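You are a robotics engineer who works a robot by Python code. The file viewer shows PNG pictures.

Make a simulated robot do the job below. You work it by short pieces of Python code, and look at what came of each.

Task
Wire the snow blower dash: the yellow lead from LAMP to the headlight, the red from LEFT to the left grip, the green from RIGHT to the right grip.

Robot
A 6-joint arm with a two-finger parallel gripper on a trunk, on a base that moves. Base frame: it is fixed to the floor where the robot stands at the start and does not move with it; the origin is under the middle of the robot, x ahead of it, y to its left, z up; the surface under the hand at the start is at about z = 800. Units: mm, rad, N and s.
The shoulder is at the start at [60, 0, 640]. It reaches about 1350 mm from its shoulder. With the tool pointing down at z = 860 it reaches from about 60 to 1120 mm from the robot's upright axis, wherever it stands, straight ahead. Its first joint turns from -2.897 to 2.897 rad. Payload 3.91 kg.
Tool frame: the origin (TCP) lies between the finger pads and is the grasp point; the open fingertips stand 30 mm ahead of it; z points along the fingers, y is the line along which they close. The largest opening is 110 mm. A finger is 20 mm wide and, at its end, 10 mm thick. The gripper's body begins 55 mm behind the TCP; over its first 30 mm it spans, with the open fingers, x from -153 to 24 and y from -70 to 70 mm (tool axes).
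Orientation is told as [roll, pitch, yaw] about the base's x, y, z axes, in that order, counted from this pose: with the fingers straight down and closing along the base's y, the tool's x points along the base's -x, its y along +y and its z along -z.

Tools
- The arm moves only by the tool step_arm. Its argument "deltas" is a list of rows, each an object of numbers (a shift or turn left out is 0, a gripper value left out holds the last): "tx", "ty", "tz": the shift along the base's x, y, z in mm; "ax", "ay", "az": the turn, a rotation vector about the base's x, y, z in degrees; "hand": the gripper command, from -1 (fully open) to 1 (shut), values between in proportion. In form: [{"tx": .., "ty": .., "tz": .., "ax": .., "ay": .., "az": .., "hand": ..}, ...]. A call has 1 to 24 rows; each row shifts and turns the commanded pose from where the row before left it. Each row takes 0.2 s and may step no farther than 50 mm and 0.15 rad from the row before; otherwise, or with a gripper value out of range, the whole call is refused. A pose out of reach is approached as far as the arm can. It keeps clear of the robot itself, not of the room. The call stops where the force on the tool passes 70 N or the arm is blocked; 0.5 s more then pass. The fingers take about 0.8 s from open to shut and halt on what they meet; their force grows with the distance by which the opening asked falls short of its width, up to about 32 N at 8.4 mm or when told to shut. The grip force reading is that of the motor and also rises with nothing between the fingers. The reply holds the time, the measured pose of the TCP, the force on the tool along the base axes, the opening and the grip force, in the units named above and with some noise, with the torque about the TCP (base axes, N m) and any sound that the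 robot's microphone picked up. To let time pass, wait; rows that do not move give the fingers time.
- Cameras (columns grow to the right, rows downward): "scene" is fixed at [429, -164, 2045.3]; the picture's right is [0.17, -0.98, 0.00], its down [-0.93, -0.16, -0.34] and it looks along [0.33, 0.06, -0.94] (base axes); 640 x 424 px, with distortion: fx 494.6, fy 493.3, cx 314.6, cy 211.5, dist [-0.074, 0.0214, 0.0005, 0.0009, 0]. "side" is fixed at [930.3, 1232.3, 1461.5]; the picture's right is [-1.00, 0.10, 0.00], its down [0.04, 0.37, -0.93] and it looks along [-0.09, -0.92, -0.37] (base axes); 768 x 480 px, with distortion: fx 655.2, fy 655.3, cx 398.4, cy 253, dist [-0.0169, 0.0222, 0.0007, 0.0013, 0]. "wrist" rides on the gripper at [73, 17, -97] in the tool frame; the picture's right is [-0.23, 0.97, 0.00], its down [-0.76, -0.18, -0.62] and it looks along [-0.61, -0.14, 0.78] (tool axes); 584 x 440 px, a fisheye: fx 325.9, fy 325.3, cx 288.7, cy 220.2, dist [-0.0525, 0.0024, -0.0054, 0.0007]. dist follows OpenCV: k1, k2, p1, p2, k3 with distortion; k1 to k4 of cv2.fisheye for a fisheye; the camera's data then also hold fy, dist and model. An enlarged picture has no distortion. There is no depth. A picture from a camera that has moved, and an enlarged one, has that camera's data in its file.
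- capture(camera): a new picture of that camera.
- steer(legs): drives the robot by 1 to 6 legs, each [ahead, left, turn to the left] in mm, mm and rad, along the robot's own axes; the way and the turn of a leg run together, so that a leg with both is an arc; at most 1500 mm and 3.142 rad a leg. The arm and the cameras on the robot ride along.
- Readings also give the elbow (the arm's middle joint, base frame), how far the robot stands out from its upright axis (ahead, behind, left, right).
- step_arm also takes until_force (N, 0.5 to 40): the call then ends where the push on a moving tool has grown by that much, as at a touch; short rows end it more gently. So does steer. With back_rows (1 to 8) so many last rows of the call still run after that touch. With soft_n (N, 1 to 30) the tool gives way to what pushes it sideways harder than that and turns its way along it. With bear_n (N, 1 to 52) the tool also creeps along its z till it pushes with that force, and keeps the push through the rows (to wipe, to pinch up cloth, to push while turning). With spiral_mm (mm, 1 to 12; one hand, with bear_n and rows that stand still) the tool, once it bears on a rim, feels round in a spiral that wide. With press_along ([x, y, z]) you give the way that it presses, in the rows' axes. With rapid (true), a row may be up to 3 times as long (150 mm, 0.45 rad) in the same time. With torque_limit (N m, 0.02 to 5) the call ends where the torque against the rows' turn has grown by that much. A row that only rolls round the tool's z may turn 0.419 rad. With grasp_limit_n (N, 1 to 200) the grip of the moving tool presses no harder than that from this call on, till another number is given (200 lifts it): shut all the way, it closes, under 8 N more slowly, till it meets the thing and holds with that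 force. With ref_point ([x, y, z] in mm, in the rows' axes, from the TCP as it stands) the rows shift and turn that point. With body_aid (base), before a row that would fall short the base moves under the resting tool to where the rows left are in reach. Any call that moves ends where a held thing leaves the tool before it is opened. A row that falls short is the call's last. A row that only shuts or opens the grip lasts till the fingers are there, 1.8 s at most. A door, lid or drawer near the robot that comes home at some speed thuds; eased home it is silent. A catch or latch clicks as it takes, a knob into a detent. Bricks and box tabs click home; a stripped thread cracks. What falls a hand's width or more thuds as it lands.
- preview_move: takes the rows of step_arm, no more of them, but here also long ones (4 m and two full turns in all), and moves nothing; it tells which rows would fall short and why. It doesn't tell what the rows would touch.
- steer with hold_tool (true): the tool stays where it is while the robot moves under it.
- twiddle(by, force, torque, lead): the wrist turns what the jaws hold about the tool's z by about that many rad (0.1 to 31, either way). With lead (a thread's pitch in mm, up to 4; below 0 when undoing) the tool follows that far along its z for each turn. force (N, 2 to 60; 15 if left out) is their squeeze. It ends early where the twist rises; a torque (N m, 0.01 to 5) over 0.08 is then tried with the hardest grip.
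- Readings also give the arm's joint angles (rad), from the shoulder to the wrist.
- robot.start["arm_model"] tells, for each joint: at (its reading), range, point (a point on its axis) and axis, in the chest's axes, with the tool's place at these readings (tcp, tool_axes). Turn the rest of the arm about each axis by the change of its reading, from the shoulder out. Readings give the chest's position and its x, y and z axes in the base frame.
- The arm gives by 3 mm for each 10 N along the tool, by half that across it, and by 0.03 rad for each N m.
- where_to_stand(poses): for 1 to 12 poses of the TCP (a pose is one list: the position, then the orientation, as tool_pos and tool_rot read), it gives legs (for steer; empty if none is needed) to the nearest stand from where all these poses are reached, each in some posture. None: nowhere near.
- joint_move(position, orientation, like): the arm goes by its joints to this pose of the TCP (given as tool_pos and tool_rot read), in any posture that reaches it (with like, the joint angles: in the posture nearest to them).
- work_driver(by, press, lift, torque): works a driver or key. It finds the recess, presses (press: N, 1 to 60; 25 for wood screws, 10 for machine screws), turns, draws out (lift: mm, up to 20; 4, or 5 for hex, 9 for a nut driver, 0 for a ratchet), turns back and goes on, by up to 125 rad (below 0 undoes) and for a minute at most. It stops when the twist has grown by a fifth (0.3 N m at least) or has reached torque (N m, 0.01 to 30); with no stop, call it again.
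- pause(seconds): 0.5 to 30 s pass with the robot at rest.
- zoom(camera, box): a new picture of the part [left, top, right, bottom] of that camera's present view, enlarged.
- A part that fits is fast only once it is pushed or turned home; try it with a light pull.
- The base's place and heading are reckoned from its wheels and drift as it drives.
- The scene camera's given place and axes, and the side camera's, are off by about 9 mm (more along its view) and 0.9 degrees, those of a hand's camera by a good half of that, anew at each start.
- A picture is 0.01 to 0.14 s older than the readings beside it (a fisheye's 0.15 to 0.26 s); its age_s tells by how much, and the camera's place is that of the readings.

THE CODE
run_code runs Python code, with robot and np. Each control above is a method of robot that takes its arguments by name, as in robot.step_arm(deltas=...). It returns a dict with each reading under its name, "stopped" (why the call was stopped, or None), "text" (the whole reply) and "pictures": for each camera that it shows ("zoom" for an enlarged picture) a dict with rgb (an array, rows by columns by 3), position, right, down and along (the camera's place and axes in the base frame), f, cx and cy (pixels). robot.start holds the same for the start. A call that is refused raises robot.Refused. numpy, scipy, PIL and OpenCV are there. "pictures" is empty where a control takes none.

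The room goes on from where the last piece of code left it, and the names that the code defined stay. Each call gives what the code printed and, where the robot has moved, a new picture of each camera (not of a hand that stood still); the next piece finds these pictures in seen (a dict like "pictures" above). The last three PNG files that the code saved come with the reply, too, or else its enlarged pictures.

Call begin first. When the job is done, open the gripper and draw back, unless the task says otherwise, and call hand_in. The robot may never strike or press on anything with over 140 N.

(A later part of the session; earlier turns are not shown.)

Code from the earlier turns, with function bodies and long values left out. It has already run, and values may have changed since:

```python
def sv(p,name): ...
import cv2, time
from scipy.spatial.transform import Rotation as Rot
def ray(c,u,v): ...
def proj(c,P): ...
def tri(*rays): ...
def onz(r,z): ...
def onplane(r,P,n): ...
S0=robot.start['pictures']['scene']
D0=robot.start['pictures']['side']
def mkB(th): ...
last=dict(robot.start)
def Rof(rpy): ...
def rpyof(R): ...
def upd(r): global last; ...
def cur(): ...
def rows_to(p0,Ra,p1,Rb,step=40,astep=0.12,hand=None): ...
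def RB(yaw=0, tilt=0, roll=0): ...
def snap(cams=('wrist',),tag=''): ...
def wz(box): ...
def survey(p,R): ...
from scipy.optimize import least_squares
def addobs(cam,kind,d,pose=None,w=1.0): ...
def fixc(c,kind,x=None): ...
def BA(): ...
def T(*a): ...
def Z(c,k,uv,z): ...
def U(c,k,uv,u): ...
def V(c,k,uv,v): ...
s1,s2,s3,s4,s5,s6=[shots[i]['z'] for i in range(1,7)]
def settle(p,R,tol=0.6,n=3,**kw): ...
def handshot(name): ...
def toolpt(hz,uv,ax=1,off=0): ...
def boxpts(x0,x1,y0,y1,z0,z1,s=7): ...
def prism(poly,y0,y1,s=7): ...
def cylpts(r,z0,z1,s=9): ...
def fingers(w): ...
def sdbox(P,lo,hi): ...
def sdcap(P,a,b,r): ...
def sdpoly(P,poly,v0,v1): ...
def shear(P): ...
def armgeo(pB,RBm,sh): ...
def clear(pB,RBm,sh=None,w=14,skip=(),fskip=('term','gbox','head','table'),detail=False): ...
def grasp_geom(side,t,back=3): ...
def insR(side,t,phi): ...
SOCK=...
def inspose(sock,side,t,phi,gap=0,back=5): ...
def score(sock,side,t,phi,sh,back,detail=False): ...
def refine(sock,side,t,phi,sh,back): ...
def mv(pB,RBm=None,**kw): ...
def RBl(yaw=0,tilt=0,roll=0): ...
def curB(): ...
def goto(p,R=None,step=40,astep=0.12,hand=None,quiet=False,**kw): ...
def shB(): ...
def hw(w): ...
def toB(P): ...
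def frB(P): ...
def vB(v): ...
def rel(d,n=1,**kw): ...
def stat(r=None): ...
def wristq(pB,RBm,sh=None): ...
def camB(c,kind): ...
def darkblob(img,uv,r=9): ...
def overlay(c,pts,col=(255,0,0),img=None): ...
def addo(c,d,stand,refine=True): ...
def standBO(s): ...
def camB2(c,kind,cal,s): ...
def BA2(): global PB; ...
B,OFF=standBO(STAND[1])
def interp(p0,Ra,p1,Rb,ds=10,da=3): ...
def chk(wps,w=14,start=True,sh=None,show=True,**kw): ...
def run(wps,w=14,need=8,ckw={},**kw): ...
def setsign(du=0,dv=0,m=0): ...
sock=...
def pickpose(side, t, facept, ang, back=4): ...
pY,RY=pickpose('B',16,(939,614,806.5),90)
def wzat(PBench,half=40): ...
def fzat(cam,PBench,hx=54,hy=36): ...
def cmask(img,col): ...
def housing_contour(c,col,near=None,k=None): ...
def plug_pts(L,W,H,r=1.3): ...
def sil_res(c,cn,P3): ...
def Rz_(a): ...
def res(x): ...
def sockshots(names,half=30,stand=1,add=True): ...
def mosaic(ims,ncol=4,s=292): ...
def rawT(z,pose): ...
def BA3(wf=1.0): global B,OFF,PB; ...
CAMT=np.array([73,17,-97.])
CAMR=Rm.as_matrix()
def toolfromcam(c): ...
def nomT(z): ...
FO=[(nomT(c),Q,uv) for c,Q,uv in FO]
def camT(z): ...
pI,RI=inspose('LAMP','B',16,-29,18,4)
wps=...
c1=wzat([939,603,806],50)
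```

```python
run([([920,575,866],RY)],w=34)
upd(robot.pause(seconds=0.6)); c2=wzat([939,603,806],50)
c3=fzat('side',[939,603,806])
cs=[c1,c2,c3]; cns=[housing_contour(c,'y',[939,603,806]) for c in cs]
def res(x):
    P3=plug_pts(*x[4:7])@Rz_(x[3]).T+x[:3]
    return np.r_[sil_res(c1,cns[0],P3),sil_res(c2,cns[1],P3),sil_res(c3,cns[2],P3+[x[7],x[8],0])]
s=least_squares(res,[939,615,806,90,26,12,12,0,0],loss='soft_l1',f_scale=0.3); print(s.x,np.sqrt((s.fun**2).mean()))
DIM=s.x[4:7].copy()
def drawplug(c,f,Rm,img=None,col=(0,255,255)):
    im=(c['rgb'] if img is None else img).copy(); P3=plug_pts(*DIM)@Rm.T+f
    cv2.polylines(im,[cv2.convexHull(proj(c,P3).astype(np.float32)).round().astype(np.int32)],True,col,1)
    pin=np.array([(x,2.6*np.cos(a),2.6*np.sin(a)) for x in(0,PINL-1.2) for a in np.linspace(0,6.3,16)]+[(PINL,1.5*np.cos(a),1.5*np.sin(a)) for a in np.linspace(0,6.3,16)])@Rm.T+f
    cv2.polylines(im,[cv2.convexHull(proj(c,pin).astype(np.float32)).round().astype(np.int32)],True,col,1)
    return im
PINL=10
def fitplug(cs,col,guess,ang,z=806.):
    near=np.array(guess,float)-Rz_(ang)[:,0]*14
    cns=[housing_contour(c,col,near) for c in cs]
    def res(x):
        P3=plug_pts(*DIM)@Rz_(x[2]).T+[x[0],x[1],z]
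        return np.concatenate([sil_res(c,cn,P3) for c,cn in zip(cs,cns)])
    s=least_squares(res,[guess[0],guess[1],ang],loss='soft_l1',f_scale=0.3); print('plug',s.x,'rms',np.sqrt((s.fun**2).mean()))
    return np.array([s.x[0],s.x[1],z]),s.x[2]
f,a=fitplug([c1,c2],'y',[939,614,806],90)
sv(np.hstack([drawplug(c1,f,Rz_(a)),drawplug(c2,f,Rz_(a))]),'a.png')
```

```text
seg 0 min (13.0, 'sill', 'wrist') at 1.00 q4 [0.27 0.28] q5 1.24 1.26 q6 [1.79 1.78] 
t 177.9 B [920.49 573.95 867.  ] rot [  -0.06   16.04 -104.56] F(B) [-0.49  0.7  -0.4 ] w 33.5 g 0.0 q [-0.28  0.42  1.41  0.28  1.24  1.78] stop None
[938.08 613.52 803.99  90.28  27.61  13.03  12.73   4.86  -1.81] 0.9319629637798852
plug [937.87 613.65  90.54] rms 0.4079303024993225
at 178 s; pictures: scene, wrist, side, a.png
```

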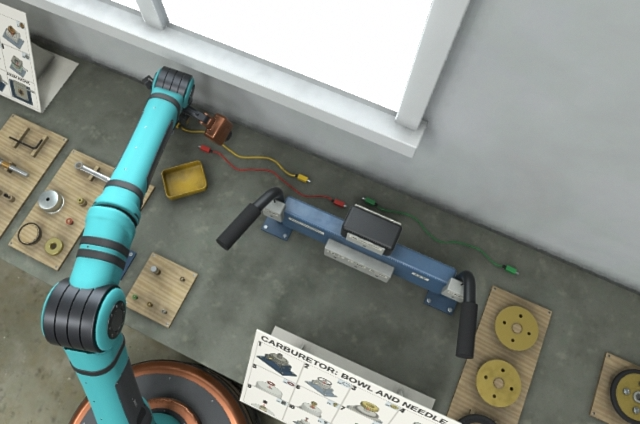

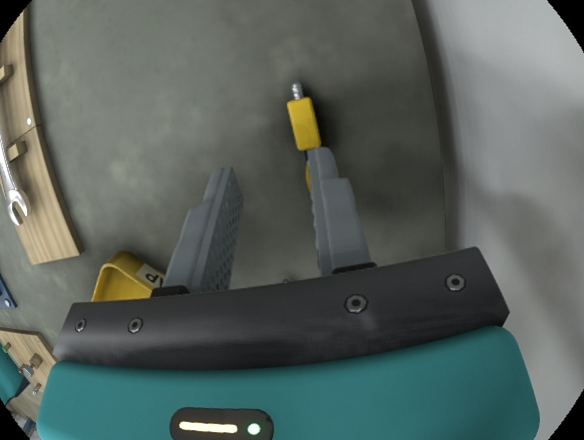

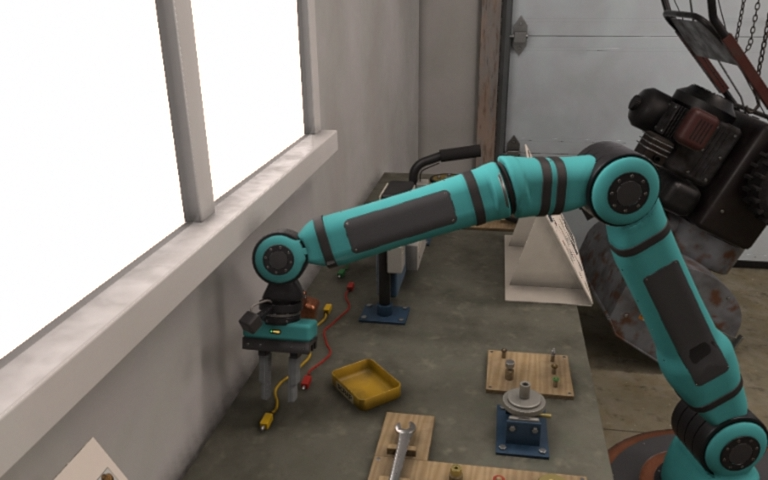

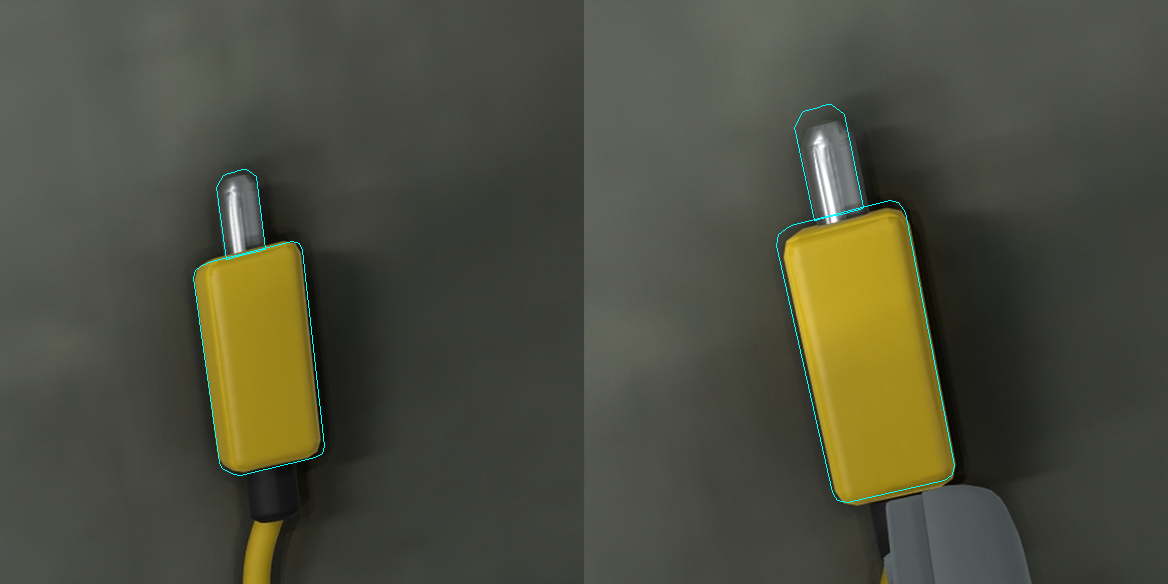

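```python
DIM=np.array([27.2,12.7,12.7]); PINL=9.6
def curB2():
    p1,R1=curB(); c=robot.capture(camera='wrist')['pictures']['wrist']; p2,R2=toolfromcam(c)
    return (p1+p2)/2,Rot.from_matrix([R1,R2,R2]).mean().as_matrix()
def fine(p,R,n=2,tol=0.9,**kw):
    for i in range(n):
        upd(robot.pause(seconds=0.5)); p0,Ra=curB2(); dp=p-p0; rv=Rot.from_matrix(R@Ra.T).as_rotvec()
        if np.linalg.norm(dp)<tol and np.linalg.norm(rv)<0.005: break
        d=B@dp; a=np.degrees(B@rv)
        upd(robot.step_arm(deltas=[dict(tx=float(d[0]),ty=float(d[1]),tz=float(d[2]),ax=float(a[0]),ay=float(a[1]),az=float(a[2]))],**kw))
    upd(robot.pause(seconds=0.5)); p0,Ra=curB2(); print('fine err',p0-p,np.degrees(Rot.from_matrix(Ra@R.T).as_rotvec()))
pY,RY=pickpose('B',16,[f[0],f[1]-0.5,806.3],a,5)
run([(pY+[-4,-2,18],RY),(pY+[0,0,6],RY)],w=34,step=10)
fine(pY+[0,0,6],RY)
r=rel([0,0,-11],11,until_force=2.5); upd(robot.pause(seconds=0.5)); stat(r); p,R=curB2()
print('fingertip low',(np.array([[10,17,30],[-10,17,30],[10,-17,30],[-10,-17,30]])@R.T+p)[:,2])
sv(wz([200,90,340,230]),'a.png'); sv(fzat('side',[939,603,816]),'b.png')
```

```text
seg 0 min (13.1, 'sill', 'wrist') at 0.67 q4 [0.28 0.28] q5 1.23 1.23 q6 [1.78 1.78] 
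seg 1 min (13.7, 'sill', 'wrist') at 0.00 q4 [0.28 0.29] q5 1.21 1.23 q6 [1.78 1.77] 
t 180.4 B [936.1  589.06 836.7 ] rot [   0.23   15.99 -103.71] F(B) [ 0.07  0.12 -0.4 ] w 33.5 g 0.0 q [-0.29  0.46  1.39  0.28  1.21  1.77] stop None
fine err [ 0.46 -0.62 -0.45] [-0.13 -0.19  0.23]
t 185.7 B [939.35 590.83 832.1 ] rot [   0.23   15.87 -103.82] F(B) [-0.68  0.24  0.7 ] w 33.5 g 0.0 q [-0.29  0.47  1.39  0.28  1.2   1.77] stop stopped in row 10: the force on the tool changed by as much as was asked; the commanded pose now lies on the row's line, as far along as the tool got
fingertip low [805.17 799.67 805.06 799.56]
at 186 s; pictures: scene, wrist, side, a.png, b.png
```

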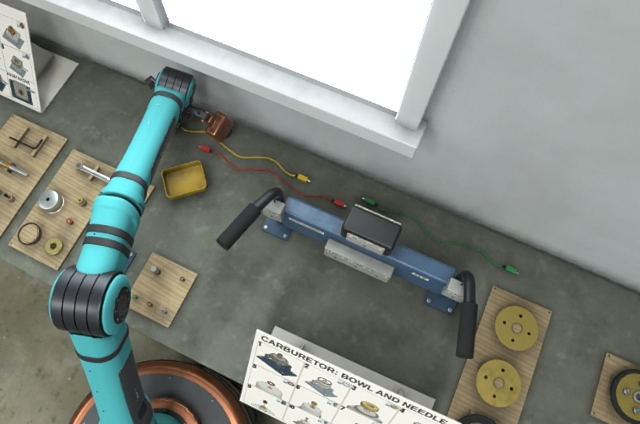

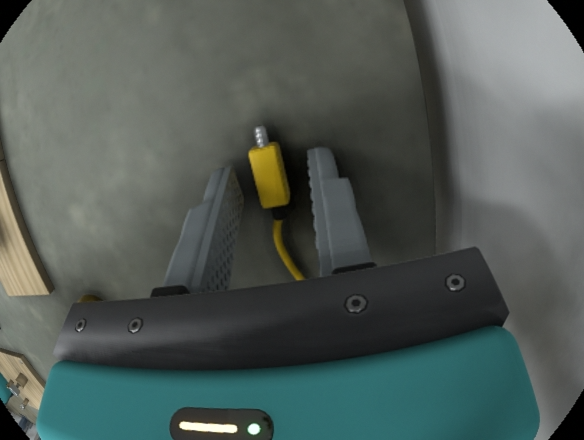

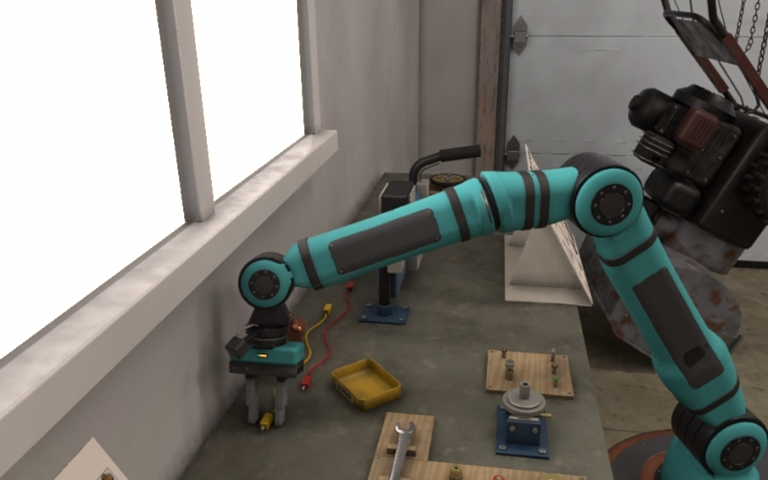

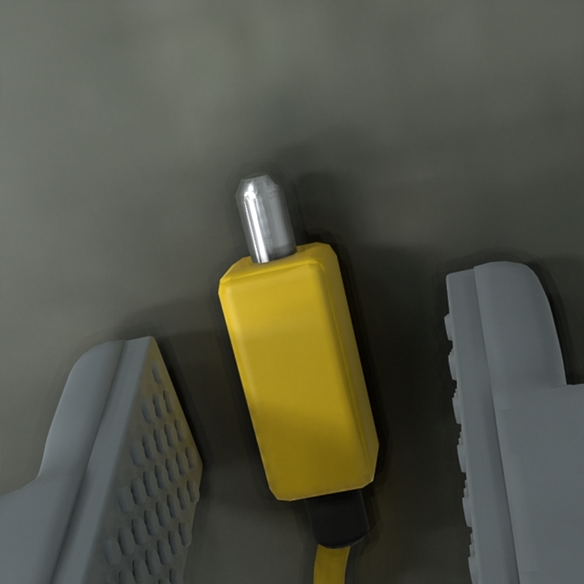

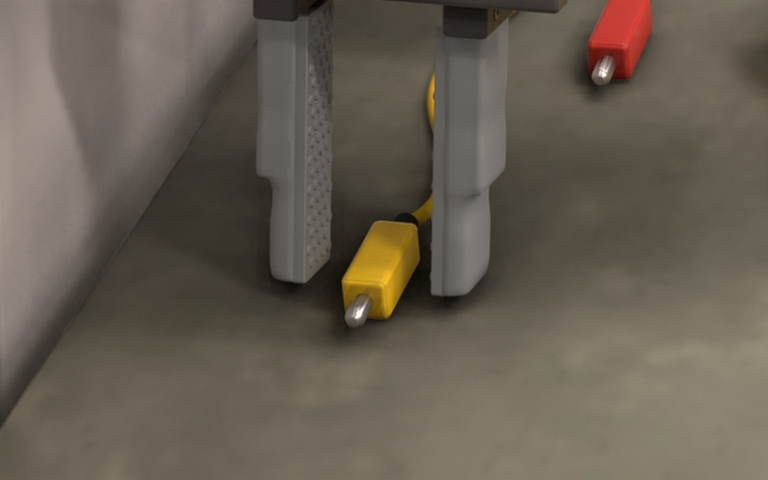

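```python
rel([0,0,0.6],1)
upd(robot.step_arm(deltas=[dict(hand=hw(20))]))
upd(robot.step_arm(deltas=[dict(hand=1.0)],grasp_limit_n=200)); upd(robot.pause(seconds=0.6)); stat()
rel([-12,-8,25],4); upd(robot.pause(seconds=0.6)); stat()
h1=camT(wz([215,105,325,215]))
d,n,face=grasp_geom('B',16,5)
def plugR(d): d=np.array(d,float); return np.stack([d,[0,1,0],np.cross(d,[0,1,0])],1)
sv(drawplug(h1,face,plugR(d)),'a.png'); sv(fzat('side',curB()[0]+[0,20,-20]),'b.png'); print(face,d)
```

```text
t 188.3 B [938.27 589.83 832.8 ] rot [   0.52   16.04 -103.71] F(B) [ 0.21 -0.19  0.21] w 11.7 g 32.1 q [-0.29  0.47  1.4   0.28  1.2   1.77] stop None
t 190.1 B [925.75 582.34 857.1 ] rot [   0.52   16.04 -103.71] F(B) [-0.16  0.02  0.25] w 11.7 g 31.9 q [-0.29  0.43  1.4   0.28  1.22  1.77] stop None
[14.8   0.   31.39] [0.96 0.   0.28]
at 190 s; pictures: scene, wrist, side, a.png, b.png
```

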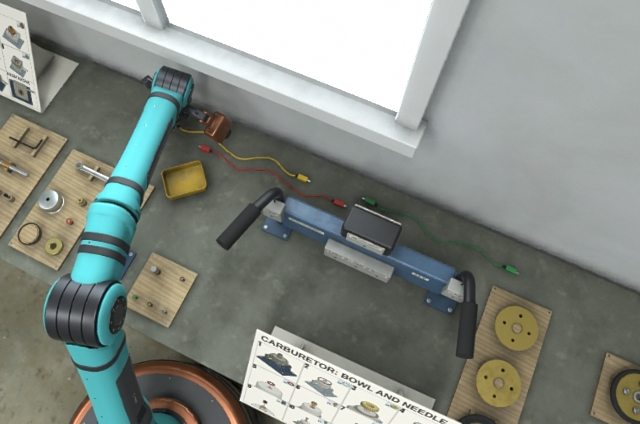

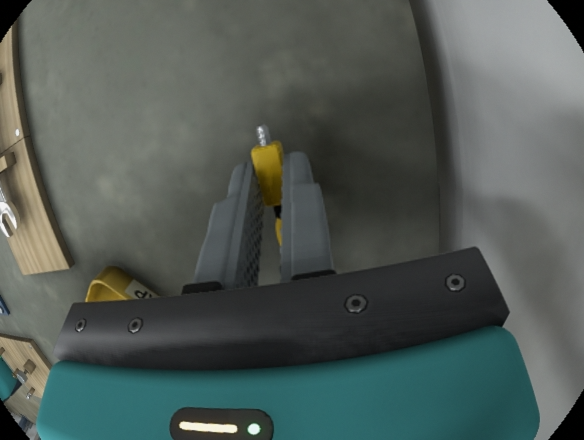

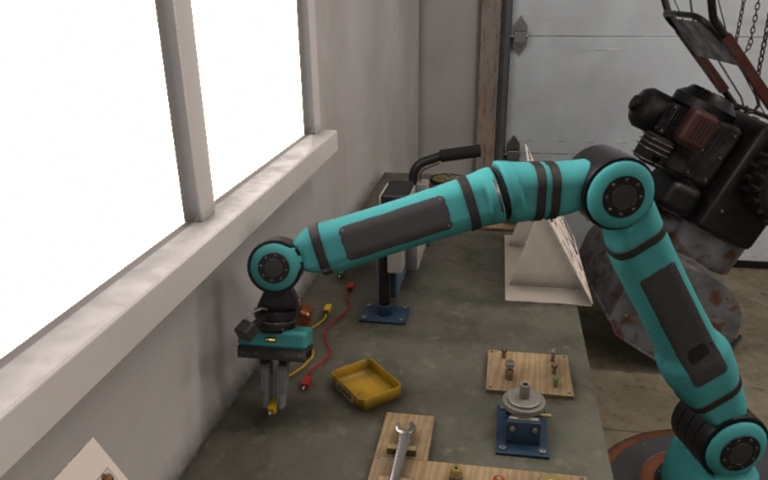

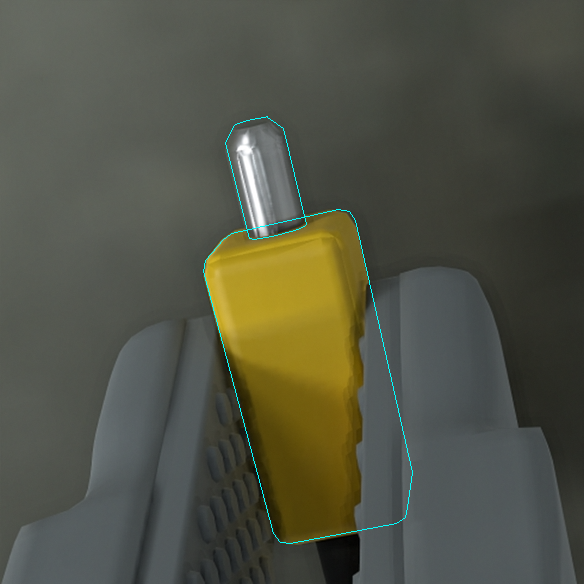

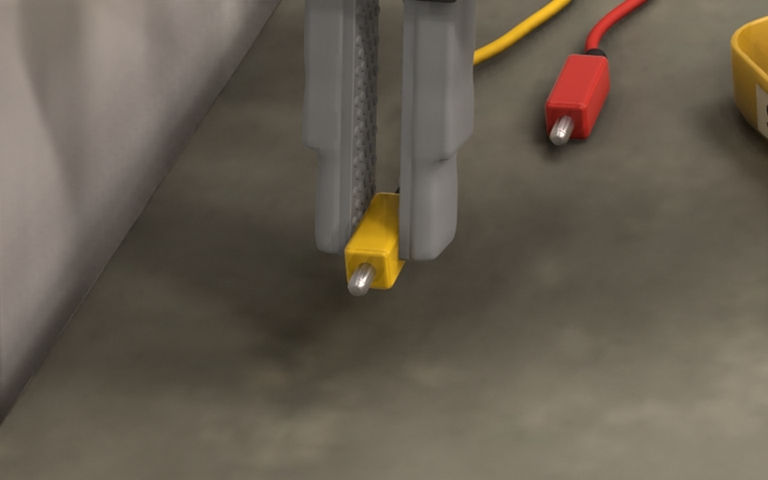

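```python
RL=Rot.from_euler('y',-15,degrees=True).as_matrix()@RY; print(RL[:,2])
run([([915,560,880],RL),([912,450,1020],RL),([912,340,1160],RL),([915,260,1290],RL)],w=13,need=10,step=15)
upd(robot.pause(seconds=1.5))
sv(camB(robot.zoom(camera='side',box=[220,60,460,400])['pictures']['zoom'],'d'),'a.png')
```

```text
[ 0.25  0.28 -0.93]
seg 0 min (15.1, 'sill', 'wrist') at 0.00 q4 [0.28 0.24] q5 0.96 1.22 q6 [1.77 1.71] 
seg 1 min (15.6, 'sill', 'palm') at 1.00 q4 [0.24 0.25] q5 0.96 1.21 q6 [1.71 1.62] 
seg 2 min (10.3, 'sill', 'palm') at 0.17 q4 [0.25 0.28] q5 1.21 1.51 q6 [1.62 1.55] 
seg 3 min (26.3, 'sill', 'palm') at 1.00 q4 [0.28 0.32] q5 1.51 1.88 q6 [1.55 1.56] 
t 200.8 B [ 915.49  259.21 1290.6 ] rot [ 15.7   15.3  -99.75] F(B) [ 0.36  0.2  -0.3 ] w 11.7 g 31.8 q [0.11 0.44 0.57 0.32 1.88 1.55] stop None
at 202 s; pictures: scene, wrist, side, a.png
```

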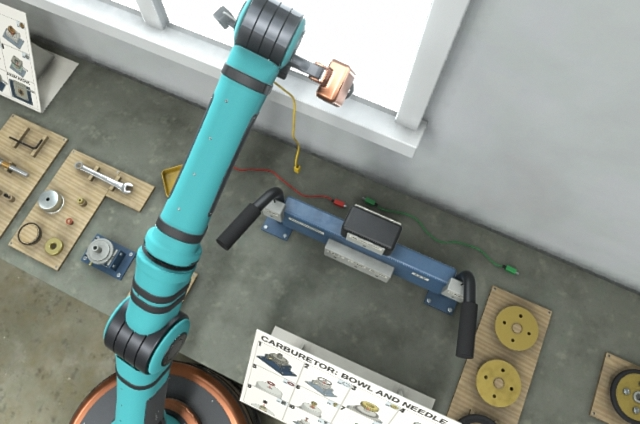

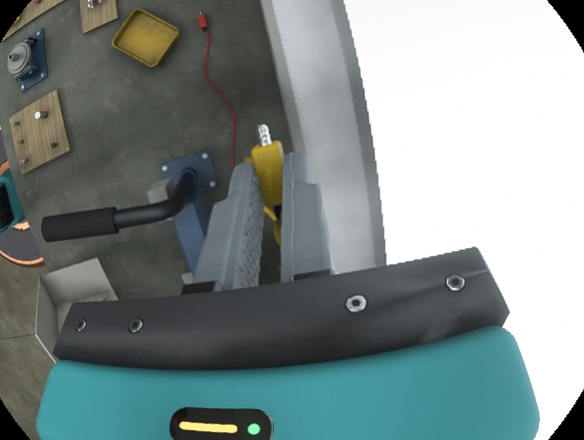

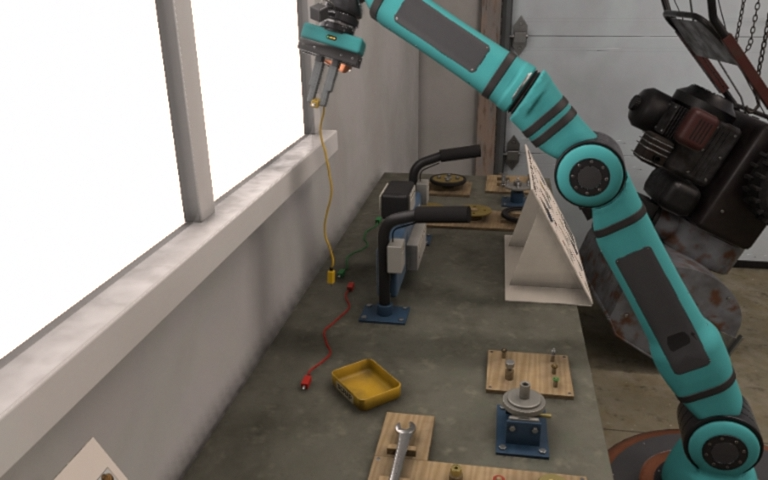

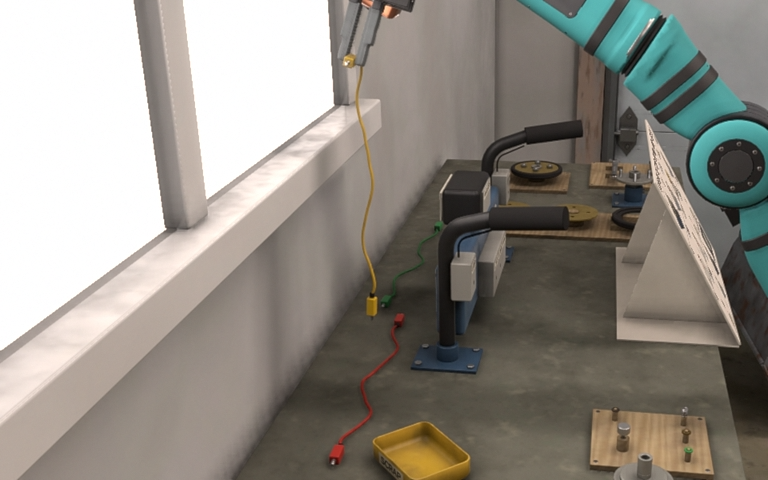

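```python
def T2(a,b,cs=None,cd=None):
    return tri(ray(cs or camB(S0,'s'),*a),ray(cd or camB(D0,'d'),*b))
print(T2((297,170),(331,277)),curB()[0])
RC=Rot.from_euler('y',-12,degrees=True).as_matrix()@Rz_(80)@insR('B',10,0)
run([([900,360,1300],RL),([640,360,1300],RC),([585,320,1300],RC),([560,250,1300],RC)],w=13,need=10,step=14)
upd(robot.pause(seconds=2))
sv(camB(robot.zoom(camera='side',box=[370,60,650,400])['pictures']['zoom'],'d'),'a.png')
```

```text
(array([928.43, 204.59, 885.8 ]), array([1.79, 1.79])) [ 915.61  259.13 1290.3 ]
seg 0 min (25.8, 'sill', 'palm') at 0.00 q4 [0.32 0.28] q5 1.84 1.88 q6 [1.56 1.67] 
seg 1 min (41.3, 'sill', 'palm') at 0.00 q4 [0.28 0.15] q5 1.72 1.84 q6 [1.67 1.87] 
seg 2 min (218.8, 'table', 'fore') at 0.00 q4 [0.15 0.17] q5 1.73 1.75 q6 [1.87 1.79] 
seg 3 min (215.4, 'handleL', 'fing') at 0.75 q4 [0.17 0.21] q5 1.75 1.78 q6 [1.79 1.63] 
t 212.0 B [ 559.    248.72 1298.9 ] rot [  12.32   12.15 -112.3 ] F(B) [ 0.17  0.15 -0.1 ] w 11.7 g 32.1 q [ 0.18 -0.23  1.38  0.22  1.78  1.63] stop None
at 214 s; pictures: scene, wrist, side, a.png
```

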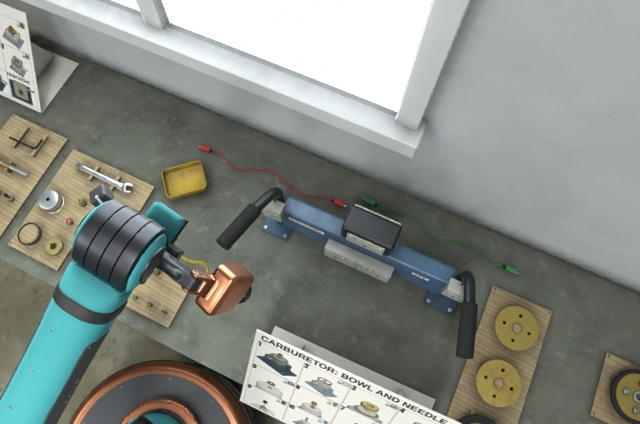

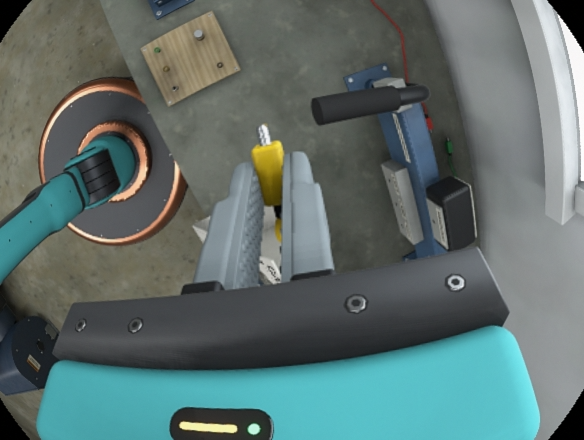

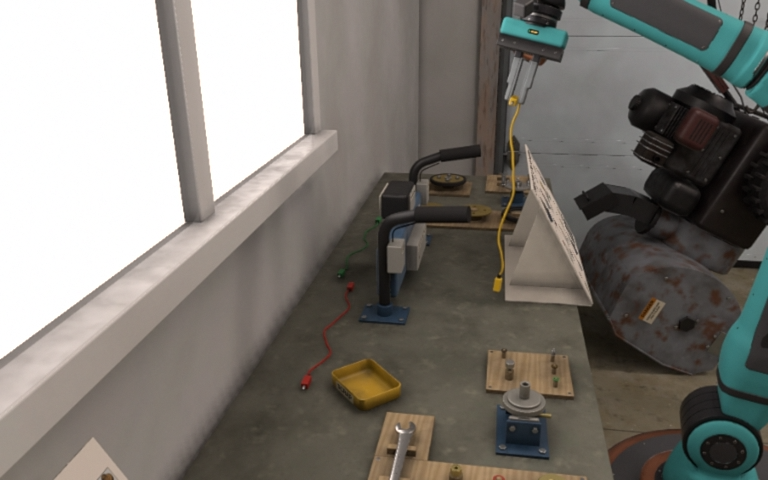

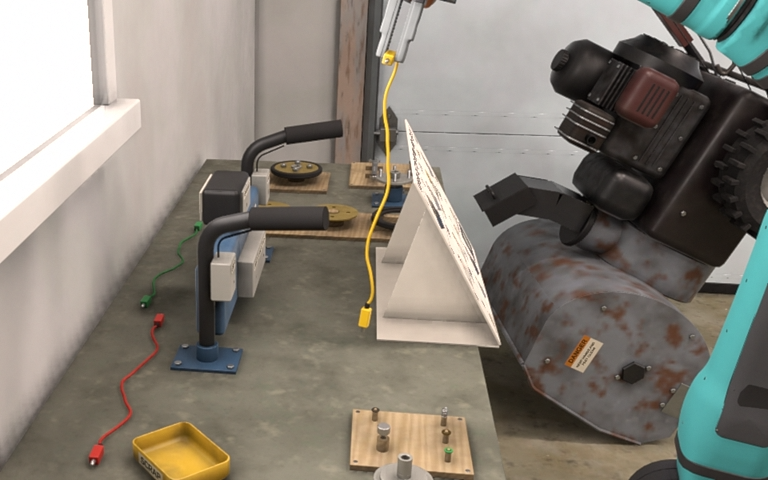

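```python
def insT(sock,d,face,phi,gap):
    d=np.array(d,float)/np.linalg.norm(d); yb=np.array([0,1,0.])*(-np.sign(d[0])); yb-=d*(yb@d); yb/=np.linalg.norm(yb)
    T_=np.stack([d,yb,np.cross(d,yb)],1); R=Rot.from_euler('x',-phi,degrees=True).as_matrix()@T_.T
    return SOCK[sock]-[gap,0,0]-R@np.array(face),R
face=face+[-0.2,0,-0.2]
pI,RI=insT('LAMP',d,face,-29,16); print(pI,RI)
def Ry_(a): return Rot.from_euler('y',a,degrees=True).as_matrix()
wps=[([555,245,1238],RC),([585,190,1190],Ry_(-8)@Rz_(65)@insR('B',10,0)),([640,110,1125],Rz_(38)@insR('B',14,-5)),([695,15,1060],Rz_(10)@insR('B',16,-20)),(pI+[0,0,100],RI)]
run(wps,w=13,need=12,step=10)
upd(robot.pause(seconds=1))
sv(camB(robot.zoom(camera='side',box=[350,130,600,370])['pictures']['zoom'],'d'),'a.png')
```

```text
[723.97 -43.72 891.72] [[ 0.96  0.    0.28]
 [-0.13 -0.87  0.47]
 [ 0.24 -0.48 -0.84]]
seg 0 min (159.5, 'handleL', 'fing') at 1.00 q4 [0.22 0.21] q5 1.67 1.78 q6 [1.63 1.59] 
seg 1 min (110.9, 'handleL', 'fing') at 1.00 q4 [0.21 0.21] q5 1.62 1.67 q6 [1.59 1.74] 
seg 2 min (84.2, 'sign', 'copper') at 1.00 q4 [0.21 0.26] q5 1.61 1.62 q6 [1.74 2.09] 
seg 3 min (12.8, 'sign', 'copper') at 1.00 q4 [0.26 0.44] q5 1.54 1.61 q6 [2.09 2.43] 
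seg 4 min (10.4, 'sign', 'copper') at 0.20 q4 [0.44 0.57] q5 1.48 1.54 q6 [2.43 2.48] 
Traceback (most recent call last):
  File "code48", line 10, in <module>
    run(wps,w=13,need=12,step=10)
    ~~~^^^^^^^^^^^^^^^^^^^^^^^^^^
  File "code25", line 19, in run
    if c<need: raise RuntimeError('path check failed %s'%c)
               ^^^^^^^^^^^^^^^^^^^^^^^^^^^^^^^^^^^^^^^^^^^^
RuntimeError: path check failed 10.4
at 214 s; pictures: none, as the robot has not moved
```

```python
wps=[([555,245,1238],RC),([585,190,1190],Ry_(-8)@Rz_(65)@insR('B',10,0)),([655,105,1125],Rz_(40)@insR('B',10,-5)),([725,10,1060],Rz_(14)@insR('B',10,-18)),(pI+[6,0,100],RI)]
run(wps,w=13,need=20,step=10)
upd(robot.pause(seconds=1))
sv(camB(robot.zoom(camera='side',box=[350,130,600,370])['pictures']['zoom'],'d'),'a.png')
```

```text
seg 0 min (159.5, 'handleL', 'fing') at 1.00 q4 [0.22 0.21] q5 1.67 1.78 q6 [1.63 1.59] 
seg 1 min (110.9, 'handleL', 'fing') at 1.00 q4 [0.21 0.21] q5 1.62 1.67 q6 [1.59 1.74] 
seg 2 min (89.5, 'handleL', 'fing') at 0.62 q4 [0.21 0.2 ] q5 1.62 1.65 q6 [1.74 2.08] 
seg 3 min (55.3, 'sign', 'copper') at 1.00 q4 [0.2  0.35] q5 1.63 1.65 q6 [2.08 2.4 ] 
seg 4 min (33.4, 'sign', 'copper') at 0.56 q4 [0.35 0.57] q5 1.48 1.63 q6 [2.4  2.49] 
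t 230.7 B [729.1  -42.08 991.9 ] rot [-30.14  13.87 157.68] F(B) [ 0.24 -0.14 -0.8 ] w 11.7 g 32.4 q [0.66 0.16 1.59 0.57 1.49 2.48] stop None
at 232 s; pictures: scene, wrist, side, a.png
```

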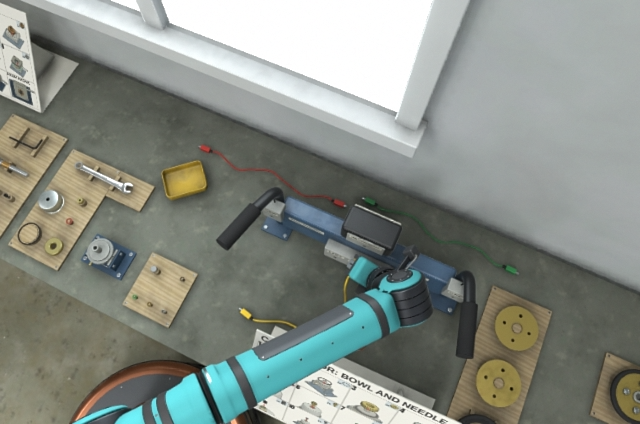

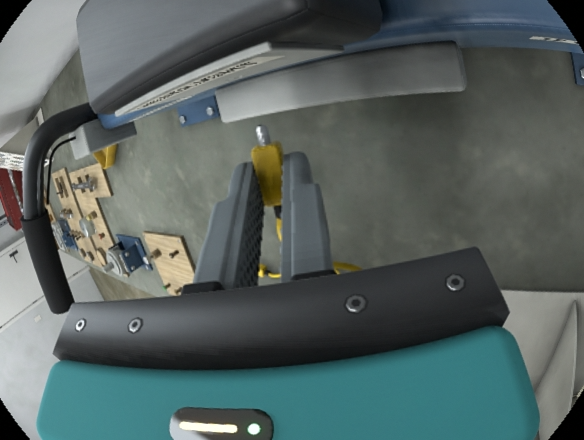

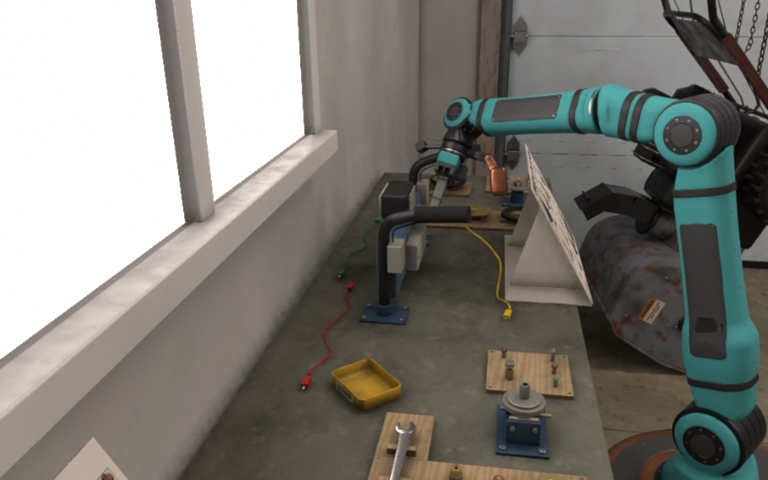

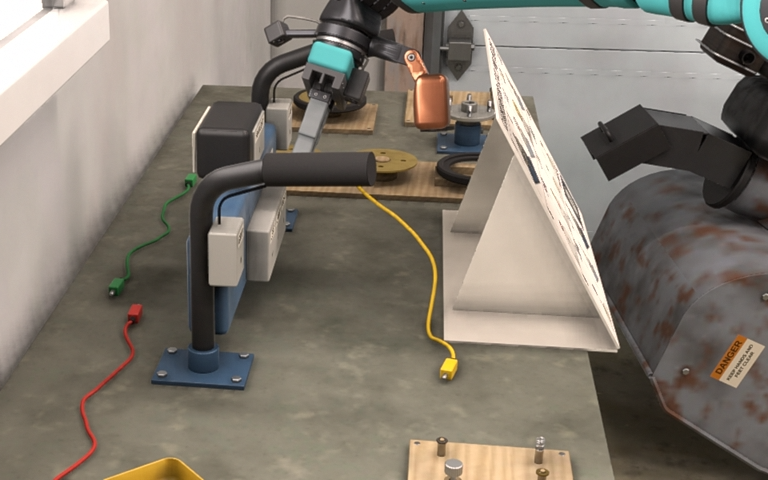

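```python
run([(pI+[-1,0,50],RI),(pI,RI)],w=13,need=10,step=10,until_force=4)
fine(pI,RI)
def look(sock,d,face,hx=27,hy=18,tag=''):
    p,R=curB2(); f=p+R@face; Rm=R@plugR(d); print('tip-sock',f+Rm[:,0]*PINL-SOCK[sock],'axis',Rm[:,0])
    out=[]
    for cam in('scene','side'):
        c=fzat(cam,SOCK[sock]-[10,0,0],hx,hy); im=overlay(c,{'':SOCK[sock],'t':f+Rm[:,0]*PINL}); out.append((c,im))
    h=camT(wz([215,105,325,215]))
    sv(out[0][1],'a.png'); sv(out[1][1],'b.png'); sv(drawplug(h,face,plugR(d)),'c.png')
    return out[0][0],out[1][0],h
cS,cD,h=look('LAMP',d,face)
```

```text
seg 0 min (23.0, 'head', 'cam') at 1.00 q4 [0.57 0.58] q5 1.41 1.48 q6 [2.48 2.43] 
seg 1 min (12.2, 'head', 'cam') at 0.83 q4 [0.58 0.59] q5 1.33 1.41 q6 [2.43 2.38] 
t 236.7 B [723.5 -42.8 891.2] rot [-29.91  13.98 157.33] F(B) [0.74 1.12 1.  ] w 11.7 g 31.5 q [0.67 0.18 1.75 0.59 1.33 2.39] stop None
fine err [ 1.06 -0.45 -1.22] [-0.01  0.18  0.3 ]
tip-sock [-5.48 -0.28 -1.32] axis [ 1.    0.01 -0.  ]
at 239 s; pictures: scene, wrist, side, a.png, b.png, c.png
```

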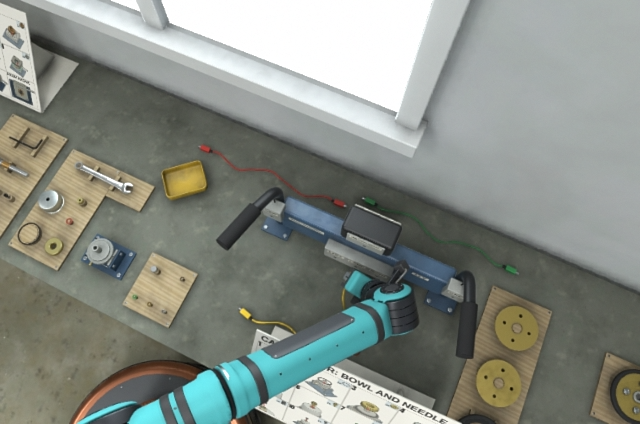

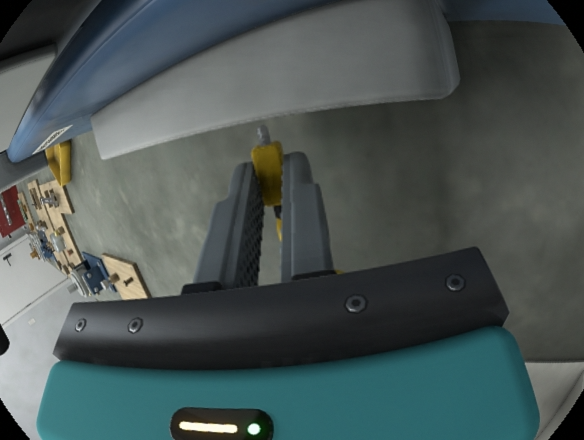

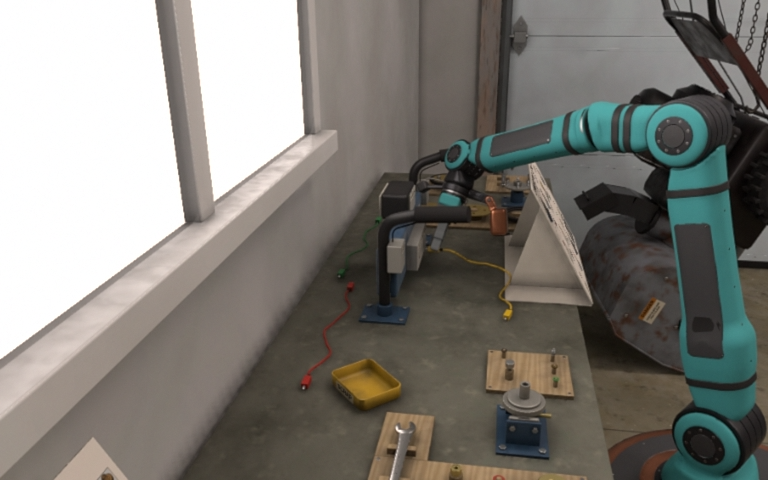

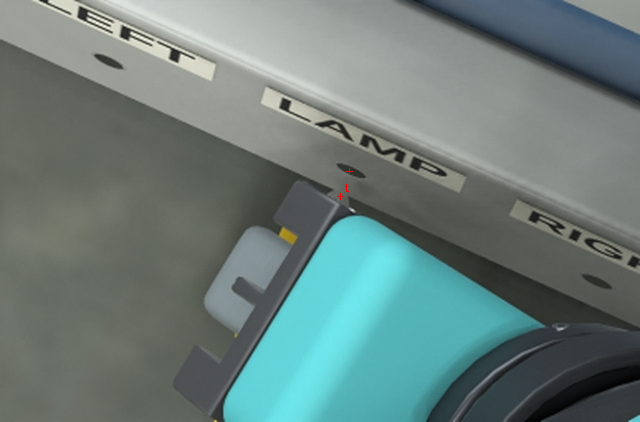

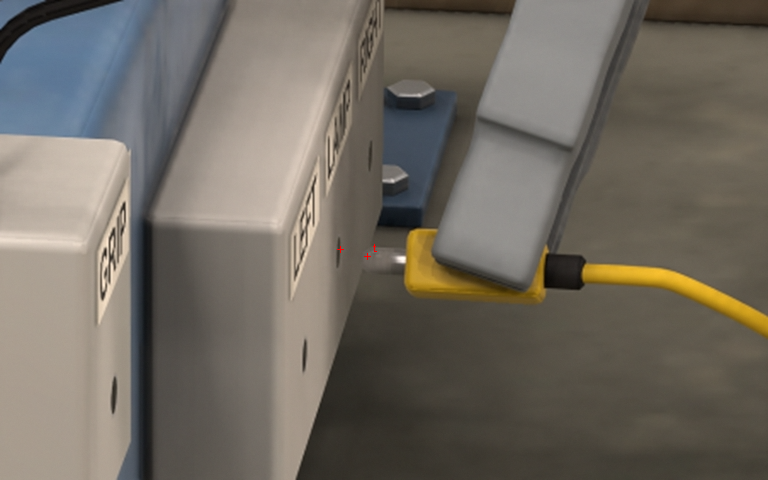

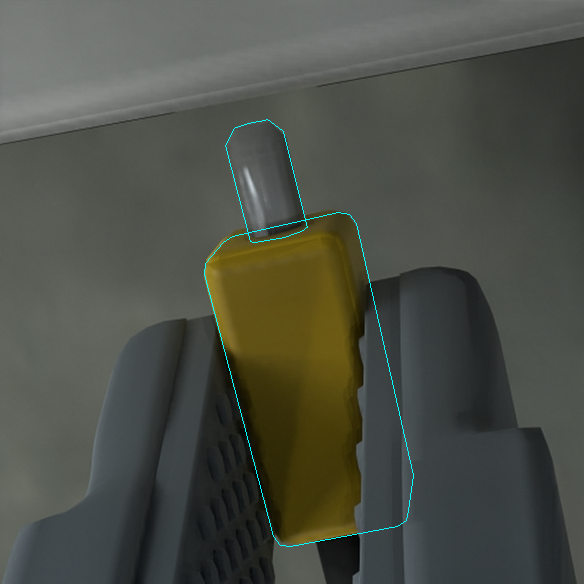

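```python
def tipinfo(sock,d,face):
    p,R=curB2(); f=p+R@face; print('face-sock',f-SOCK[sock],'F',vB(last.get('mean force',last['contact_force'])),'T',vB(last['wrist_torque']),[l for l in last['text'].split('\n') if 'sound' in l or 'click' in l]); return f-SOCK[sock]
rel([2,0.2,1.0],1); upd(robot.pause(seconds=0.5)); tipinfo('LAMP',d,face)
r=rel([10,0,0],10,until_force=5); print(r['text']); upd(robot.pause(seconds=0.5)); tipinfo('LAMP',d,face)
cS,cD,h=look('LAMP',d,face)
```

```text
face-sock [-14.34  -0.31   0.02] F [ 0.14 -0.01 -0.08] T [ 0.01 -0.02 -0.02] []
time_s: 242.1
tool_pos: [699.2, -221.9, 892.0]
tool_rot: [-0.523, 0.245, 2.754]
contact_force: [0.3, 0.7, 0.8]
wrist_torque: [0.03, -0.09, 0.0]
gripper_width: 11.7
grip_force: 32.5
joint angles: [0.661, 0.188, 0.0, 1.735, 0.586, 1.339, 2.381]
elbow: [291.7, 122.0, 1212.3]
joints allow a turn about the tool's z of: [0.524, -5.236]
robot x, y, heading: [135.8, 257.4, -0.241]
stands out: [726.0, 305.0, 305.0, 498.0]
chest position: [196.2, 241.7, 639.4]
chest axes: [[0.9702, -0.2424, -0.0032], [0.2424, 0.9702, 0.0016], [0.0027, -0.0024, 1.0]]
stopped in row 6: the force on the tool changed by as much as was asked; the commanded pose now lies on the row's line, as far along as the tool got
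face-sock [-10.45  -0.34   0.03] F [0.86 1.53 1.84] T [ 0.09 -0.07  0.05] []
tip-sock [-0.85 -0.28  0.03] axis [ 1.    0.01 -0.  ]
at 243 s; pictures: scene, wrist, side, a.png, b.png, c.png
```

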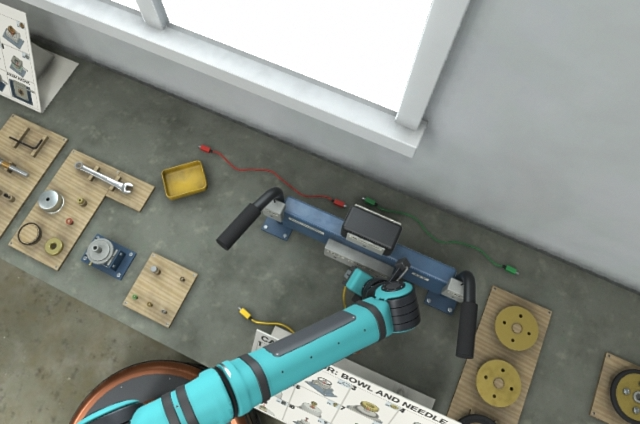

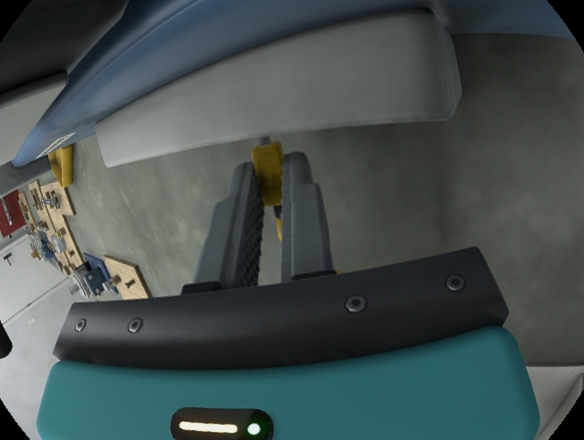

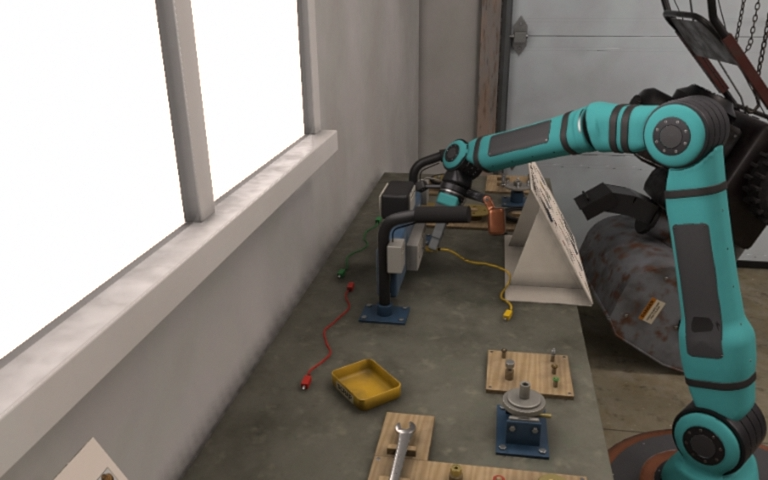

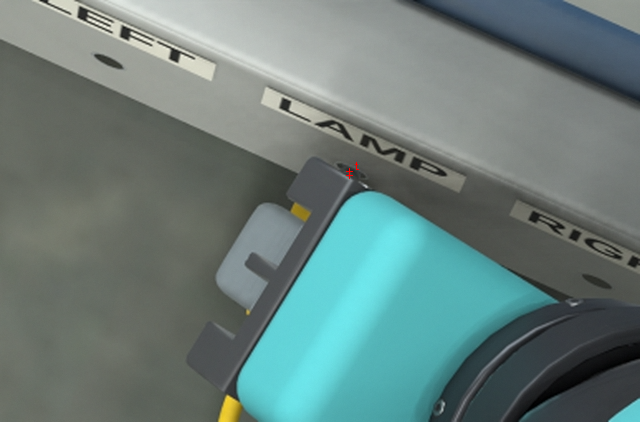

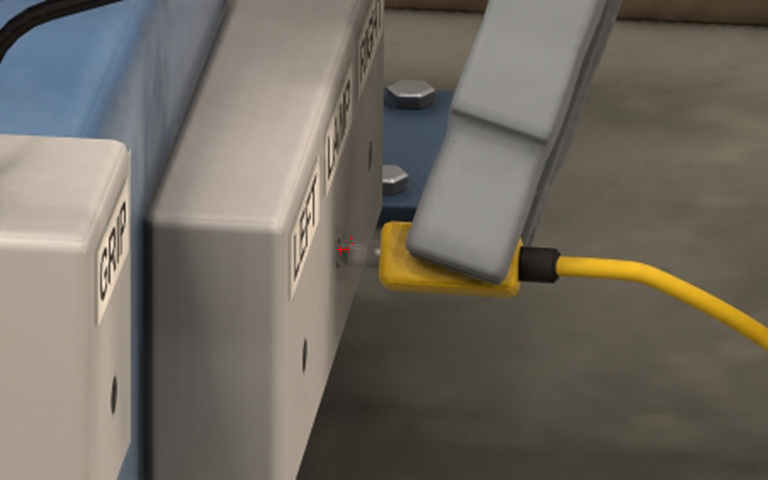

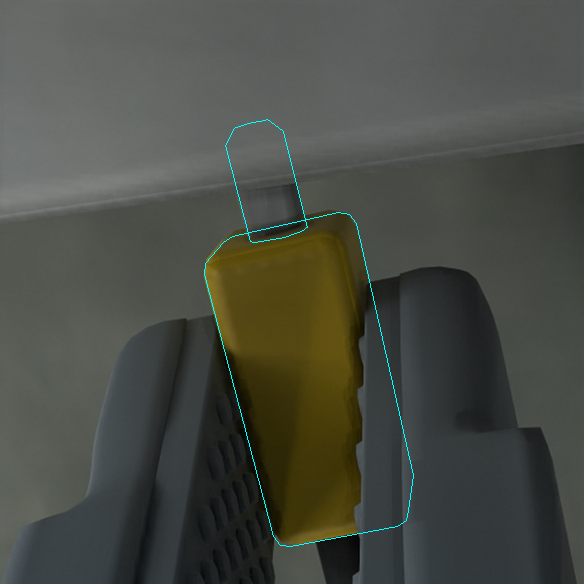

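```python
def pushstep(du=1.0,k=0.1):
    F=vB(last.get('mean force',last['contact_force']))
    dd=B@np.array([du,np.clip(F[1]*k,-.5,.5),np.clip(F[2]*k,-.5,.5)])
    r=upd(robot.step_arm(deltas=[dict(tx=float(dd[0]),ty=float(dd[1]),tz=float(dd[2]))]+[dict(tx=0.)]*3))
    extra=[l for l in r['text'].split('\n') if not any(l.startswith(k) for k in('time_s','tool_','contact_f','mean f','wrist_t','gripper_w','grip_f','joint','elbow','robot x','stands','chest'))]
    p,R=curB(); print('face-sock',p+R@face-SOCK[sock],'F',vB(r.get('mean force',r['contact_force'])),'T',vB(r['wrist_torque']),extra)
    return vB(r.get('mean force',r['contact_force']))
sock='LAMP'
pushstep(0.5,0.2)
for i in range(6):
    F=pushstep(1.0)
    if F[0]<-14: break
cS,cD,h=look('LAMP',d,face)
```

```text
face-sock [-10.24  -0.23   0.38] F [-1.36  1.27  1.95] T [ 0.07 -0.01  0.08] []
face-sock [-9.99  1.3  -0.22] F [-2.05 -0.29  0.68] T [-0.03  0.04  0.02] []
face-sock [-9.66  1.37 -0.24] F [-2.89  1.91 -1.43] T [0.   0.07 0.09] []
face-sock [-8.16  0.92  0.4 ] F [-4.26  1.45  0.65] T [0.1  0.1  0.13] []
face-sock [-7.06  0.91  0.36] F [-5.92  1.6   0.03] T [0.01 0.12 0.14] []
face-sock [-6.6   1.03  0.51] F [-7.44 -1.91 -1.39] T [-0.05  0.24 -0.01] []
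face-sock [-6.88  0.31  0.47] F [-8.85 -1.29 -1.69] T [-0.07  0.27  0.13] []
tip-sock [ 3.25 -0.07  0.18] axis [ 1.    0.01 -0.01]
at 249 s; pictures: scene, wrist, side, a.png, b.png, c.png
```

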